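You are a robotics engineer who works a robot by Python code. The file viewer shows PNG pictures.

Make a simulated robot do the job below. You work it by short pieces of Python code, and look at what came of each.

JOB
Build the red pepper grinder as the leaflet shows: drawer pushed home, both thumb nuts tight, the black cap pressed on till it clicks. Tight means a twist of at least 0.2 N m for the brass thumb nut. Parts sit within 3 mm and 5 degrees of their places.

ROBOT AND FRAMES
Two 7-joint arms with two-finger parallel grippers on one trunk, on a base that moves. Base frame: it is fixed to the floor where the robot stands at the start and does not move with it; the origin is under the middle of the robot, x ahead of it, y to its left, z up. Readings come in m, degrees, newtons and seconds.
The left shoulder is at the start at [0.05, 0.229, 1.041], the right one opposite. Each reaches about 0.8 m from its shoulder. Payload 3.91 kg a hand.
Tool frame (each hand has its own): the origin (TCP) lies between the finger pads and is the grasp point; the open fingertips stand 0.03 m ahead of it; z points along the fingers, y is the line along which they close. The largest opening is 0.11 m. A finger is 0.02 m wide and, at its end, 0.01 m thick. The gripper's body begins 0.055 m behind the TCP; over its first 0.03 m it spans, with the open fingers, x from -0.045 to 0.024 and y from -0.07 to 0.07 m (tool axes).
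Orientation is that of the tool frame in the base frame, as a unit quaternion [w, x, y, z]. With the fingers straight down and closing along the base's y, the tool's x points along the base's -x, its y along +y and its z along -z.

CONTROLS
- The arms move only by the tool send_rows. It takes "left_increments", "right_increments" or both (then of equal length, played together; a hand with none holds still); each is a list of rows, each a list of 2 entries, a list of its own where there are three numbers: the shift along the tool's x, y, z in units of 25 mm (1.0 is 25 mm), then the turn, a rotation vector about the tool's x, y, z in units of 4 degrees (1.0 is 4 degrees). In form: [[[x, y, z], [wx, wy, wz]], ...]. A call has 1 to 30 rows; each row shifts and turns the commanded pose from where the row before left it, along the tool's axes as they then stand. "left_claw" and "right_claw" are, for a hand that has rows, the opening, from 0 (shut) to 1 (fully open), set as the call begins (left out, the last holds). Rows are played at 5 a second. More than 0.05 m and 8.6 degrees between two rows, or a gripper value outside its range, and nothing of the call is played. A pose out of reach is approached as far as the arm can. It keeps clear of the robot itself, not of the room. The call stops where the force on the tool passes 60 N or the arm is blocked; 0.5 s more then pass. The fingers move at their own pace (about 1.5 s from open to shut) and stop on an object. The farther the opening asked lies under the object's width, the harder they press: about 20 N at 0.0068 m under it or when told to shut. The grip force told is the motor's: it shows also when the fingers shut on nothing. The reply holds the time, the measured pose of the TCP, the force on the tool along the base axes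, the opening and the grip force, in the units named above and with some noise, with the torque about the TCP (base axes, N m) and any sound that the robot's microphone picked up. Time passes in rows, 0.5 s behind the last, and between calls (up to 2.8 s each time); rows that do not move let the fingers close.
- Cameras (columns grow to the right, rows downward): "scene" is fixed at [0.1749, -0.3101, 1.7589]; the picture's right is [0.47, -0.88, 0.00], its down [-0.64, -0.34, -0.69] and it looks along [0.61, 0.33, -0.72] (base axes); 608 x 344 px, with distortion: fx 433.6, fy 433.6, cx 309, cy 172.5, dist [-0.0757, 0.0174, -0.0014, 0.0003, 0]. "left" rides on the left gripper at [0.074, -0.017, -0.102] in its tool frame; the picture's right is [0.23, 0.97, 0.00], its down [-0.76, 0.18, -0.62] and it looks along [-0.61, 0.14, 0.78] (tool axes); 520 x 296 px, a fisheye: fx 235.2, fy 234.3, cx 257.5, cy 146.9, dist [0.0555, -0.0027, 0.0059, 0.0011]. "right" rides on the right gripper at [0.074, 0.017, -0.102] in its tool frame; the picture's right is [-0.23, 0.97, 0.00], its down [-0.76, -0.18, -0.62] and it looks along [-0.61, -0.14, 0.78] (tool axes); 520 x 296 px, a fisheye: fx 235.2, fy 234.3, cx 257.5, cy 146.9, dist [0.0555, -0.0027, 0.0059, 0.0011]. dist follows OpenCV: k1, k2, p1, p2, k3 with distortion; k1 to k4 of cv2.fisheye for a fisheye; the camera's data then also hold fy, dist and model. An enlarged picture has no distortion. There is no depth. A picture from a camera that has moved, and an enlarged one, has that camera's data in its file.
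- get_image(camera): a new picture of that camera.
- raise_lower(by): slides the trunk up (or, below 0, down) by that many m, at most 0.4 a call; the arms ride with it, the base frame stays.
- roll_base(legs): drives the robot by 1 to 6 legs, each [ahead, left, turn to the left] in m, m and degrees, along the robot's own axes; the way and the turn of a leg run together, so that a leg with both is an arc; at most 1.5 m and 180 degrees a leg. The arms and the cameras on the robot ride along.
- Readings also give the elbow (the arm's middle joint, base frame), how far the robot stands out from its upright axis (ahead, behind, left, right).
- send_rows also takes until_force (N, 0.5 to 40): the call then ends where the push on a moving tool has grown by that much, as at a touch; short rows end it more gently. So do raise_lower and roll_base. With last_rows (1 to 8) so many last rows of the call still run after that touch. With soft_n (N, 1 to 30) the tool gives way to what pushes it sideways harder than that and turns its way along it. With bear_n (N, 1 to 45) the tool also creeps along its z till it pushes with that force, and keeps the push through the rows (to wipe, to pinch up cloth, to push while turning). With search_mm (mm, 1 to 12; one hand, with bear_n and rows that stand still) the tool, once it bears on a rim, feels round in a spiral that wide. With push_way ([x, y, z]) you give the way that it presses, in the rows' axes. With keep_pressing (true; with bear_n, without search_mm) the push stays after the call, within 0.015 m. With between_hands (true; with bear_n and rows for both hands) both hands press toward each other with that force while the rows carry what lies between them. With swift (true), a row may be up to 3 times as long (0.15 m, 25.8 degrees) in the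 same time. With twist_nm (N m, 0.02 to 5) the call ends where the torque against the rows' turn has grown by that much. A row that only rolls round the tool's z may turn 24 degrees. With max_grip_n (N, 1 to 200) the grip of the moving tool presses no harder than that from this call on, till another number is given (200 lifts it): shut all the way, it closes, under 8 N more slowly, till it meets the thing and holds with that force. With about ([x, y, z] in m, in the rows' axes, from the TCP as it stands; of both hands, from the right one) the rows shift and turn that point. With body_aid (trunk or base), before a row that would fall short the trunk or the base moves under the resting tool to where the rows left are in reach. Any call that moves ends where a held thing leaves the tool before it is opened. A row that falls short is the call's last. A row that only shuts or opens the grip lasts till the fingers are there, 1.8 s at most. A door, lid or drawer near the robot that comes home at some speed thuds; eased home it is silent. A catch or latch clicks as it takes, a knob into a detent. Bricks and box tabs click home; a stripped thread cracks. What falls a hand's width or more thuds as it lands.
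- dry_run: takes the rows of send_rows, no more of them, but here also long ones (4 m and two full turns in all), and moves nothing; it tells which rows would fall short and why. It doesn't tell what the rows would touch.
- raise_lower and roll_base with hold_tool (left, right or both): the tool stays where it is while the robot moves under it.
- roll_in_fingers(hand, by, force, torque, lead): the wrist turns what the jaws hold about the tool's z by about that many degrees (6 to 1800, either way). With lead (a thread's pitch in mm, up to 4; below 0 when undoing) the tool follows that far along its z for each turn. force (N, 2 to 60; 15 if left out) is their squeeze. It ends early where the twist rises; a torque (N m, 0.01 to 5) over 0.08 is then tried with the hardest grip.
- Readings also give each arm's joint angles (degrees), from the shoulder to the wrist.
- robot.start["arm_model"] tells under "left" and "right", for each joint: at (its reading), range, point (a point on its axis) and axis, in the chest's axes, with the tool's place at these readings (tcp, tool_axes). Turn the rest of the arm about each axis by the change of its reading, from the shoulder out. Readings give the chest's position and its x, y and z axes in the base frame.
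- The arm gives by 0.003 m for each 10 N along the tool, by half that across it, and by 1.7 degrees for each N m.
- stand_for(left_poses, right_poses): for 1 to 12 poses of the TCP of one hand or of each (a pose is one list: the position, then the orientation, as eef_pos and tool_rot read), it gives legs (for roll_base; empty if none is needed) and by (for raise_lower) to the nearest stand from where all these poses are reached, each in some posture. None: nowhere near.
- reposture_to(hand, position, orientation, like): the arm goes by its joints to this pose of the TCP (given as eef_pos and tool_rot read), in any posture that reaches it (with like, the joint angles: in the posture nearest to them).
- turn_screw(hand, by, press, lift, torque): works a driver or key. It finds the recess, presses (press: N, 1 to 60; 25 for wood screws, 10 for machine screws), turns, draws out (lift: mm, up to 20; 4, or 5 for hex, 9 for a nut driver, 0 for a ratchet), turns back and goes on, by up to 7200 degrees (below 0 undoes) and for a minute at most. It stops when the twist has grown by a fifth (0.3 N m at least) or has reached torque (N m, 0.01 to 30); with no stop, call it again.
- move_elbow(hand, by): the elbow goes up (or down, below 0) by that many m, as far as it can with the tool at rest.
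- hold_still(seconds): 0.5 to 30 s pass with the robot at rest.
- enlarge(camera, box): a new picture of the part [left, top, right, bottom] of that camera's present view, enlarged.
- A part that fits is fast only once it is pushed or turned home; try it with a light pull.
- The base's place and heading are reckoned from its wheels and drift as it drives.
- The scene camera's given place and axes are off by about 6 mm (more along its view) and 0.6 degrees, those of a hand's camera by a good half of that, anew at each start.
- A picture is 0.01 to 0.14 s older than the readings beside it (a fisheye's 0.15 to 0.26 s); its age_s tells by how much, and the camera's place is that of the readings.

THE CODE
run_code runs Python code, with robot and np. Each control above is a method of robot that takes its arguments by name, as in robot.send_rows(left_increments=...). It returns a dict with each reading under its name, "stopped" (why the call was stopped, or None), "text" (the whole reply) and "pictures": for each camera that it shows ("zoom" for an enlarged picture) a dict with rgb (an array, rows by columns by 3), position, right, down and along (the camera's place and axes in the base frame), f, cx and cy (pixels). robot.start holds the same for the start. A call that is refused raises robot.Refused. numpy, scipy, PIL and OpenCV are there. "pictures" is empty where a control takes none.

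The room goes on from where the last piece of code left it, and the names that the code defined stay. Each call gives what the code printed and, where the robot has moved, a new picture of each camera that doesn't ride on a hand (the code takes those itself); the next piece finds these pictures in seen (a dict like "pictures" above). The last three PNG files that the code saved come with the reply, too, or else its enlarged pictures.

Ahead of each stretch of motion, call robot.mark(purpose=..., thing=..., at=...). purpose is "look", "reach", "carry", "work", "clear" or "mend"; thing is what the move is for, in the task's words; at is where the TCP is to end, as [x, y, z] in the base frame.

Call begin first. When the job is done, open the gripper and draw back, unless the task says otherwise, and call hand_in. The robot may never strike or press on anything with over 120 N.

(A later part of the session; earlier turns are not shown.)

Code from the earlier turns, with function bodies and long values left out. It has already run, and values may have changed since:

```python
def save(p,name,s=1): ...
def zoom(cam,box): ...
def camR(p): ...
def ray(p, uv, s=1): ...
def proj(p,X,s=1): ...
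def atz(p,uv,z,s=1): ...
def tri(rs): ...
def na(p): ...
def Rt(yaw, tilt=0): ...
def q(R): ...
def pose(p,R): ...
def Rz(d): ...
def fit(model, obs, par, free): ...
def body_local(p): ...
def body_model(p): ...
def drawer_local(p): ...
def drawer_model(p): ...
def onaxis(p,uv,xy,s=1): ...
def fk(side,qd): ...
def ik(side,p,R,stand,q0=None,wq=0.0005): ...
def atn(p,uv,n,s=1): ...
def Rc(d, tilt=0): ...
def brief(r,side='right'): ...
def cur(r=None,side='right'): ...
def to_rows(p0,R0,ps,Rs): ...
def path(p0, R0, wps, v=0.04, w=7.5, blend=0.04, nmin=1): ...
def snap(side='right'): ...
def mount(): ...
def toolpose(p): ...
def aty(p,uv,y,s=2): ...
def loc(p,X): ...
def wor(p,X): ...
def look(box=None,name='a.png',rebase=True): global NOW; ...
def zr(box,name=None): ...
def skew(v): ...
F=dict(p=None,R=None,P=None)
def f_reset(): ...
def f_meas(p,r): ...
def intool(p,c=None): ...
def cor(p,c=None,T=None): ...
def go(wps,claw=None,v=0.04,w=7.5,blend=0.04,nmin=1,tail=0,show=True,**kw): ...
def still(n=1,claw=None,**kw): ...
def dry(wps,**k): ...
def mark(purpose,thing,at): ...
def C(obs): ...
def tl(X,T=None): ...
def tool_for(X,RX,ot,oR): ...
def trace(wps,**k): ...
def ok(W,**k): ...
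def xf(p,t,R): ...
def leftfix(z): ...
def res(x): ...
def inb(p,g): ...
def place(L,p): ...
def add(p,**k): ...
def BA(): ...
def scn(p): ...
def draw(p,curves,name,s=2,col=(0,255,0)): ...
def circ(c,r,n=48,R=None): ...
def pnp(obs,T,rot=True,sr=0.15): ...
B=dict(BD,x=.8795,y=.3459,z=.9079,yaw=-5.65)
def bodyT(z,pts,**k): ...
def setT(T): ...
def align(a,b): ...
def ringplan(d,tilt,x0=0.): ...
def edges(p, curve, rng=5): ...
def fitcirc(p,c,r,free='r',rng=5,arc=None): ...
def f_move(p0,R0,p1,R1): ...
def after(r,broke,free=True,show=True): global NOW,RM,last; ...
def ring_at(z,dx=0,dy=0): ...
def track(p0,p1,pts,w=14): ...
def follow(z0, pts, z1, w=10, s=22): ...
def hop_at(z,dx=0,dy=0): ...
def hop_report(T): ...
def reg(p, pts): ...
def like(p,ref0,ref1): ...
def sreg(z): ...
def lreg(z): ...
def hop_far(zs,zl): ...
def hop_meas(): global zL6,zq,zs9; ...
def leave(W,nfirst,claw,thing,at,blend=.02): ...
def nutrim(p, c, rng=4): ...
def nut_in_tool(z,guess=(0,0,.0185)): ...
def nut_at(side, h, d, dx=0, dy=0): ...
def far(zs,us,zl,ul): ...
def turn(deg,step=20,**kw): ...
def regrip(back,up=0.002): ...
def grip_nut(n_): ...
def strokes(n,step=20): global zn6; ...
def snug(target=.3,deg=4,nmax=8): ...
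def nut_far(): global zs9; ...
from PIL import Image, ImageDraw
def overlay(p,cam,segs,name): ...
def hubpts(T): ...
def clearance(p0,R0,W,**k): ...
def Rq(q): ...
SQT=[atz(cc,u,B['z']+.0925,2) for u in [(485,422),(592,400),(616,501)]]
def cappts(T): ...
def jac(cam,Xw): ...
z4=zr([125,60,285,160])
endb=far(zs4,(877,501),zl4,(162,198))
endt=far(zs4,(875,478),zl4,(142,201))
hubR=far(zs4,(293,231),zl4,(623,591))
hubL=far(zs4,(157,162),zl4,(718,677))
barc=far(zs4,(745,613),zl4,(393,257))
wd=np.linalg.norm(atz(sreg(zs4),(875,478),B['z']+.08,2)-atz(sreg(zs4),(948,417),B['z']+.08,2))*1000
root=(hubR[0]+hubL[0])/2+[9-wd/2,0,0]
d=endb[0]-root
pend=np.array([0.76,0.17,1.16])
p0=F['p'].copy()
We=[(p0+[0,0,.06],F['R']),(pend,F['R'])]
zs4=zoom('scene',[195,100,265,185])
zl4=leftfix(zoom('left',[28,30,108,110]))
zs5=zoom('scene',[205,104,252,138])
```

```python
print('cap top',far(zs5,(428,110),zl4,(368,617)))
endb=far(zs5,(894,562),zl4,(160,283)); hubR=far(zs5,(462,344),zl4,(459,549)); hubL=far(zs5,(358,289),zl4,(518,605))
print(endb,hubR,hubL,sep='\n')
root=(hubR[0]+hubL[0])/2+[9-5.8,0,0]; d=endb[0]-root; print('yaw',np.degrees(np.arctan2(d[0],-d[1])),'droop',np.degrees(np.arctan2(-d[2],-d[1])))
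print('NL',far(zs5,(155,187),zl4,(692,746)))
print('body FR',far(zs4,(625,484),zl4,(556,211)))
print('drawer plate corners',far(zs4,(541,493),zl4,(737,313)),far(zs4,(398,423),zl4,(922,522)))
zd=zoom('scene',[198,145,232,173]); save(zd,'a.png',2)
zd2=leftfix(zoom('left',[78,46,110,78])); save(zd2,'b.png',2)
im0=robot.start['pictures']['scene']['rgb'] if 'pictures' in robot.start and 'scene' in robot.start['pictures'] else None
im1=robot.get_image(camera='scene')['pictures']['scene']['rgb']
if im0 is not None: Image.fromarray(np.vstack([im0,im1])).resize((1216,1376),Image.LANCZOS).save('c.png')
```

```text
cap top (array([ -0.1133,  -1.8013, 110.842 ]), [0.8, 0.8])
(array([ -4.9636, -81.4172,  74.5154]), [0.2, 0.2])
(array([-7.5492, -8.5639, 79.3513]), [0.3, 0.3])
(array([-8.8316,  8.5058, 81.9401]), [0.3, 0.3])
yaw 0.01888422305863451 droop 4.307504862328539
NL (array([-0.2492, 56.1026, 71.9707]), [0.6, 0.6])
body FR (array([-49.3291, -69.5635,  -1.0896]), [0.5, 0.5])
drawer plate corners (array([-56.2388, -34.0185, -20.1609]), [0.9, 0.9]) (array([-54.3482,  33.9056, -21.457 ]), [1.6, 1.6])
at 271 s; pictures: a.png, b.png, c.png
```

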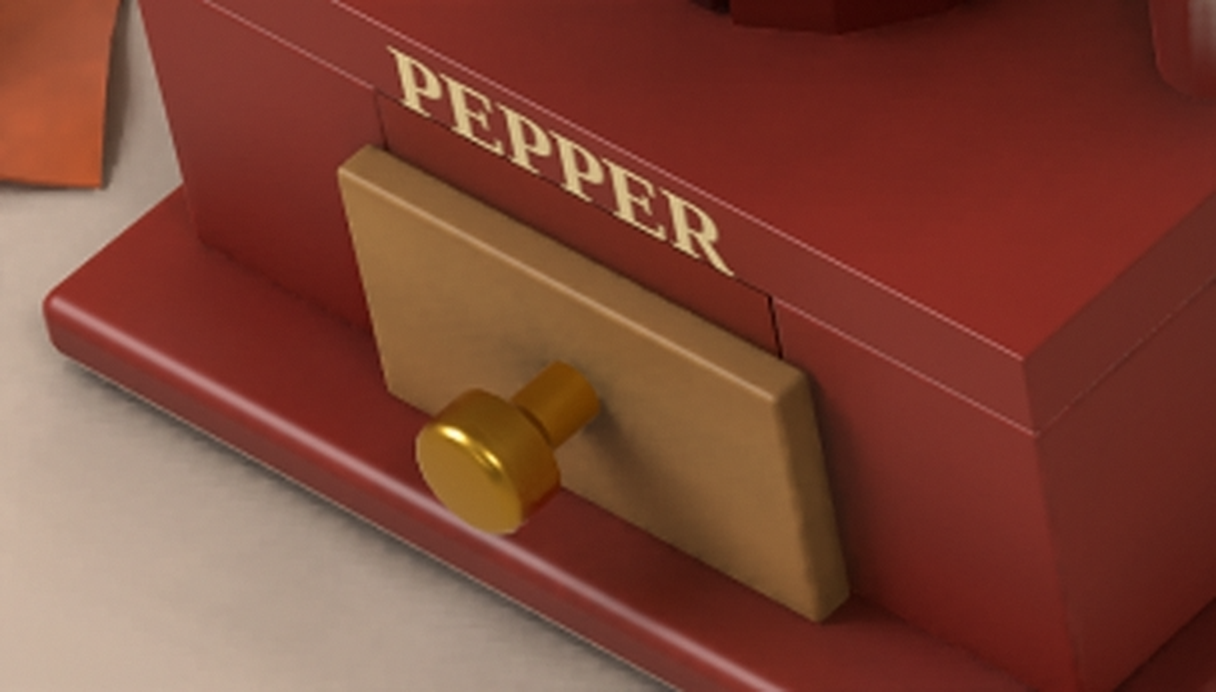

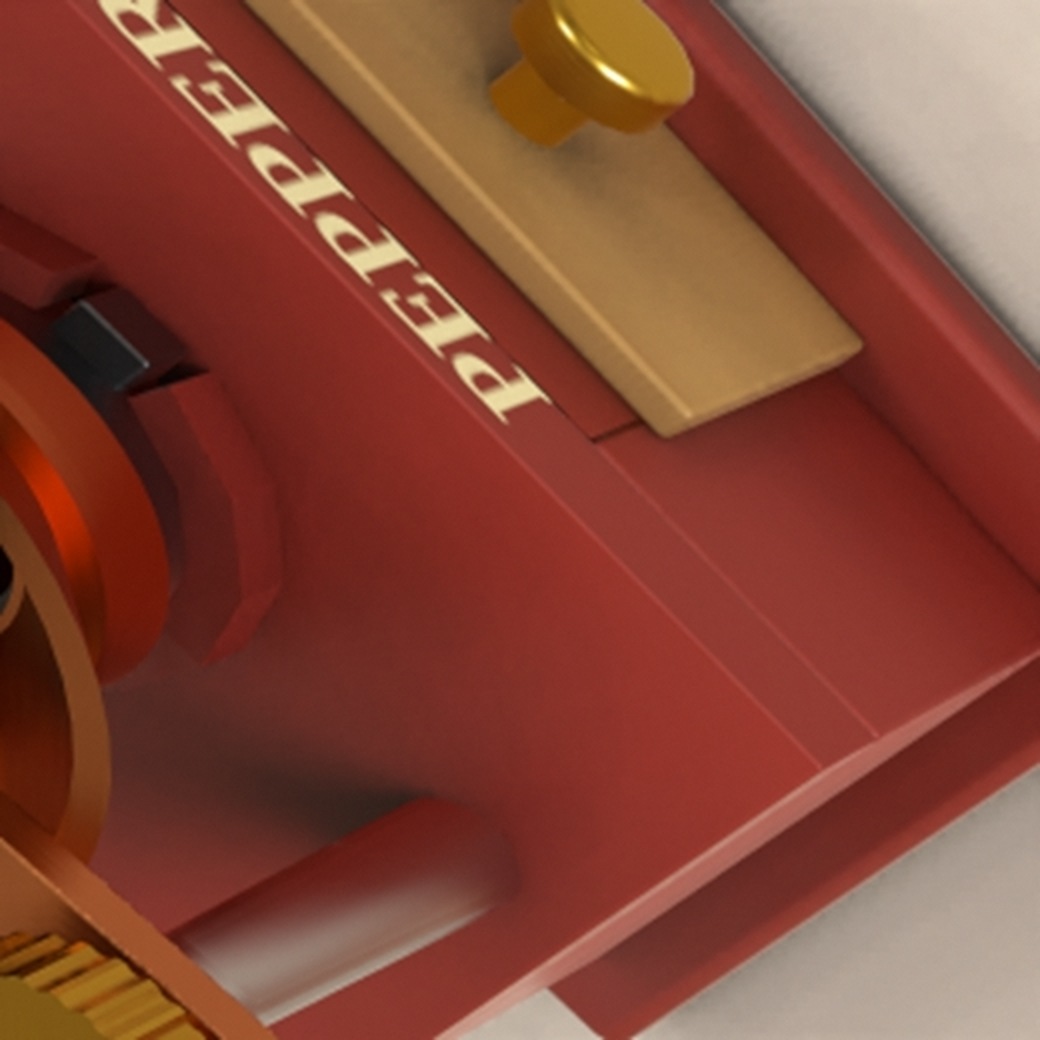

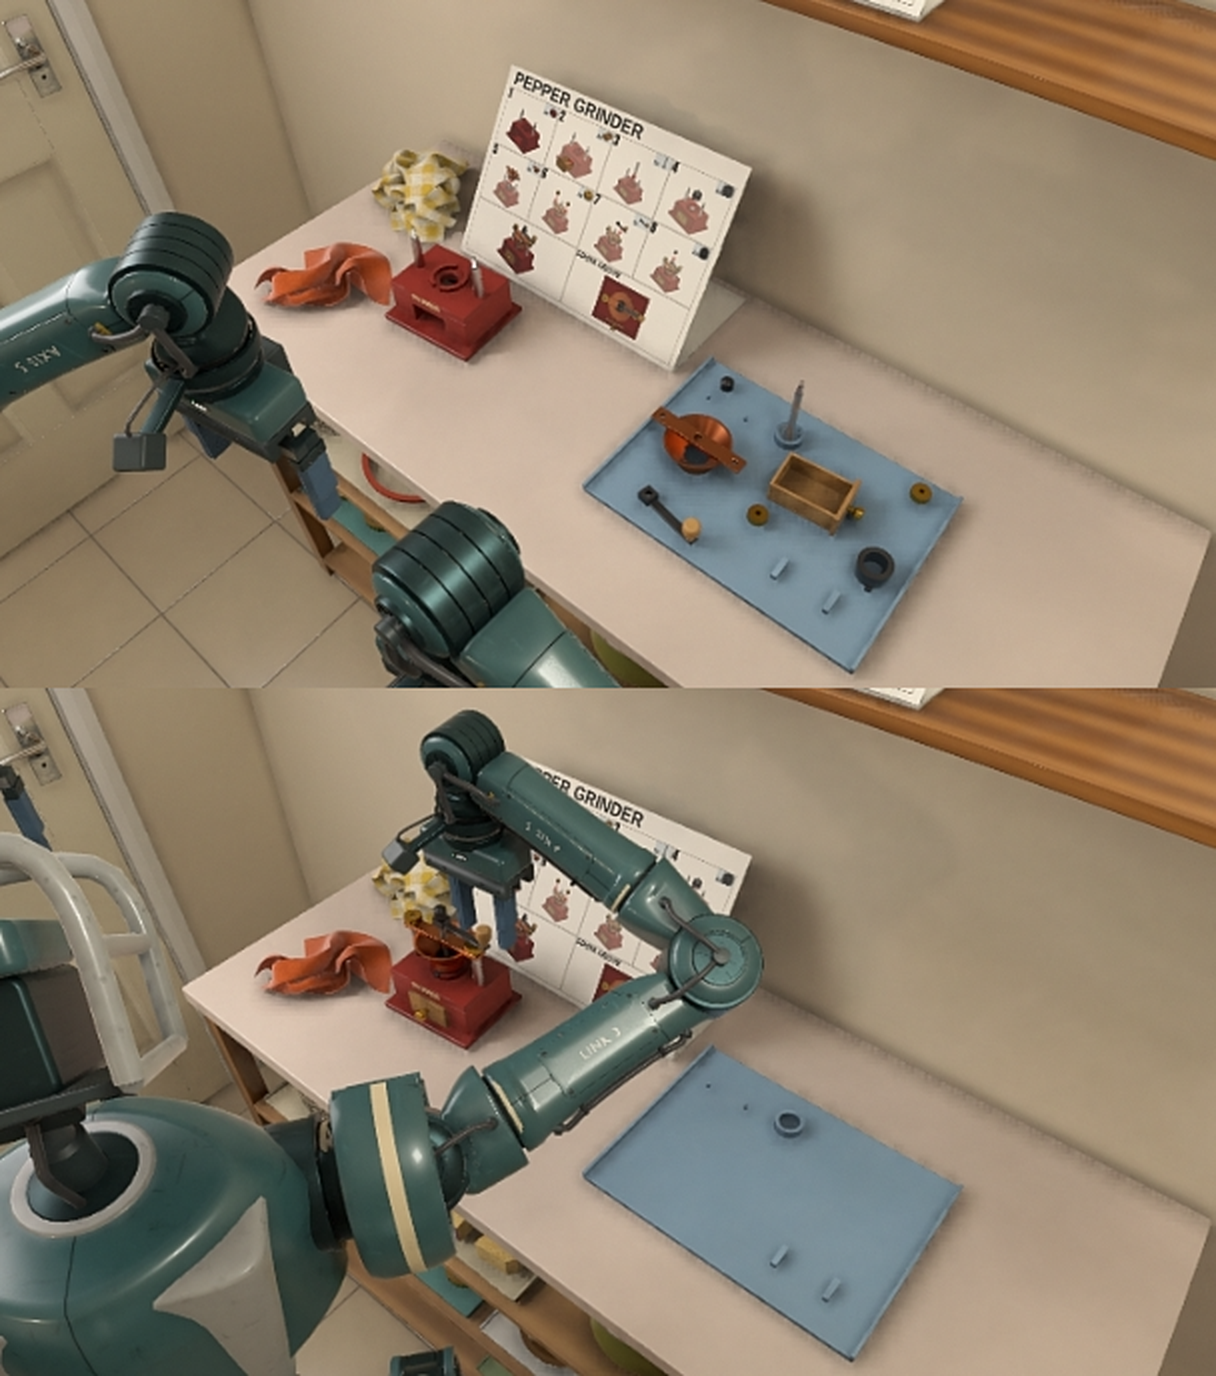

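Request:
hand_in()

```text
Handed in.
```

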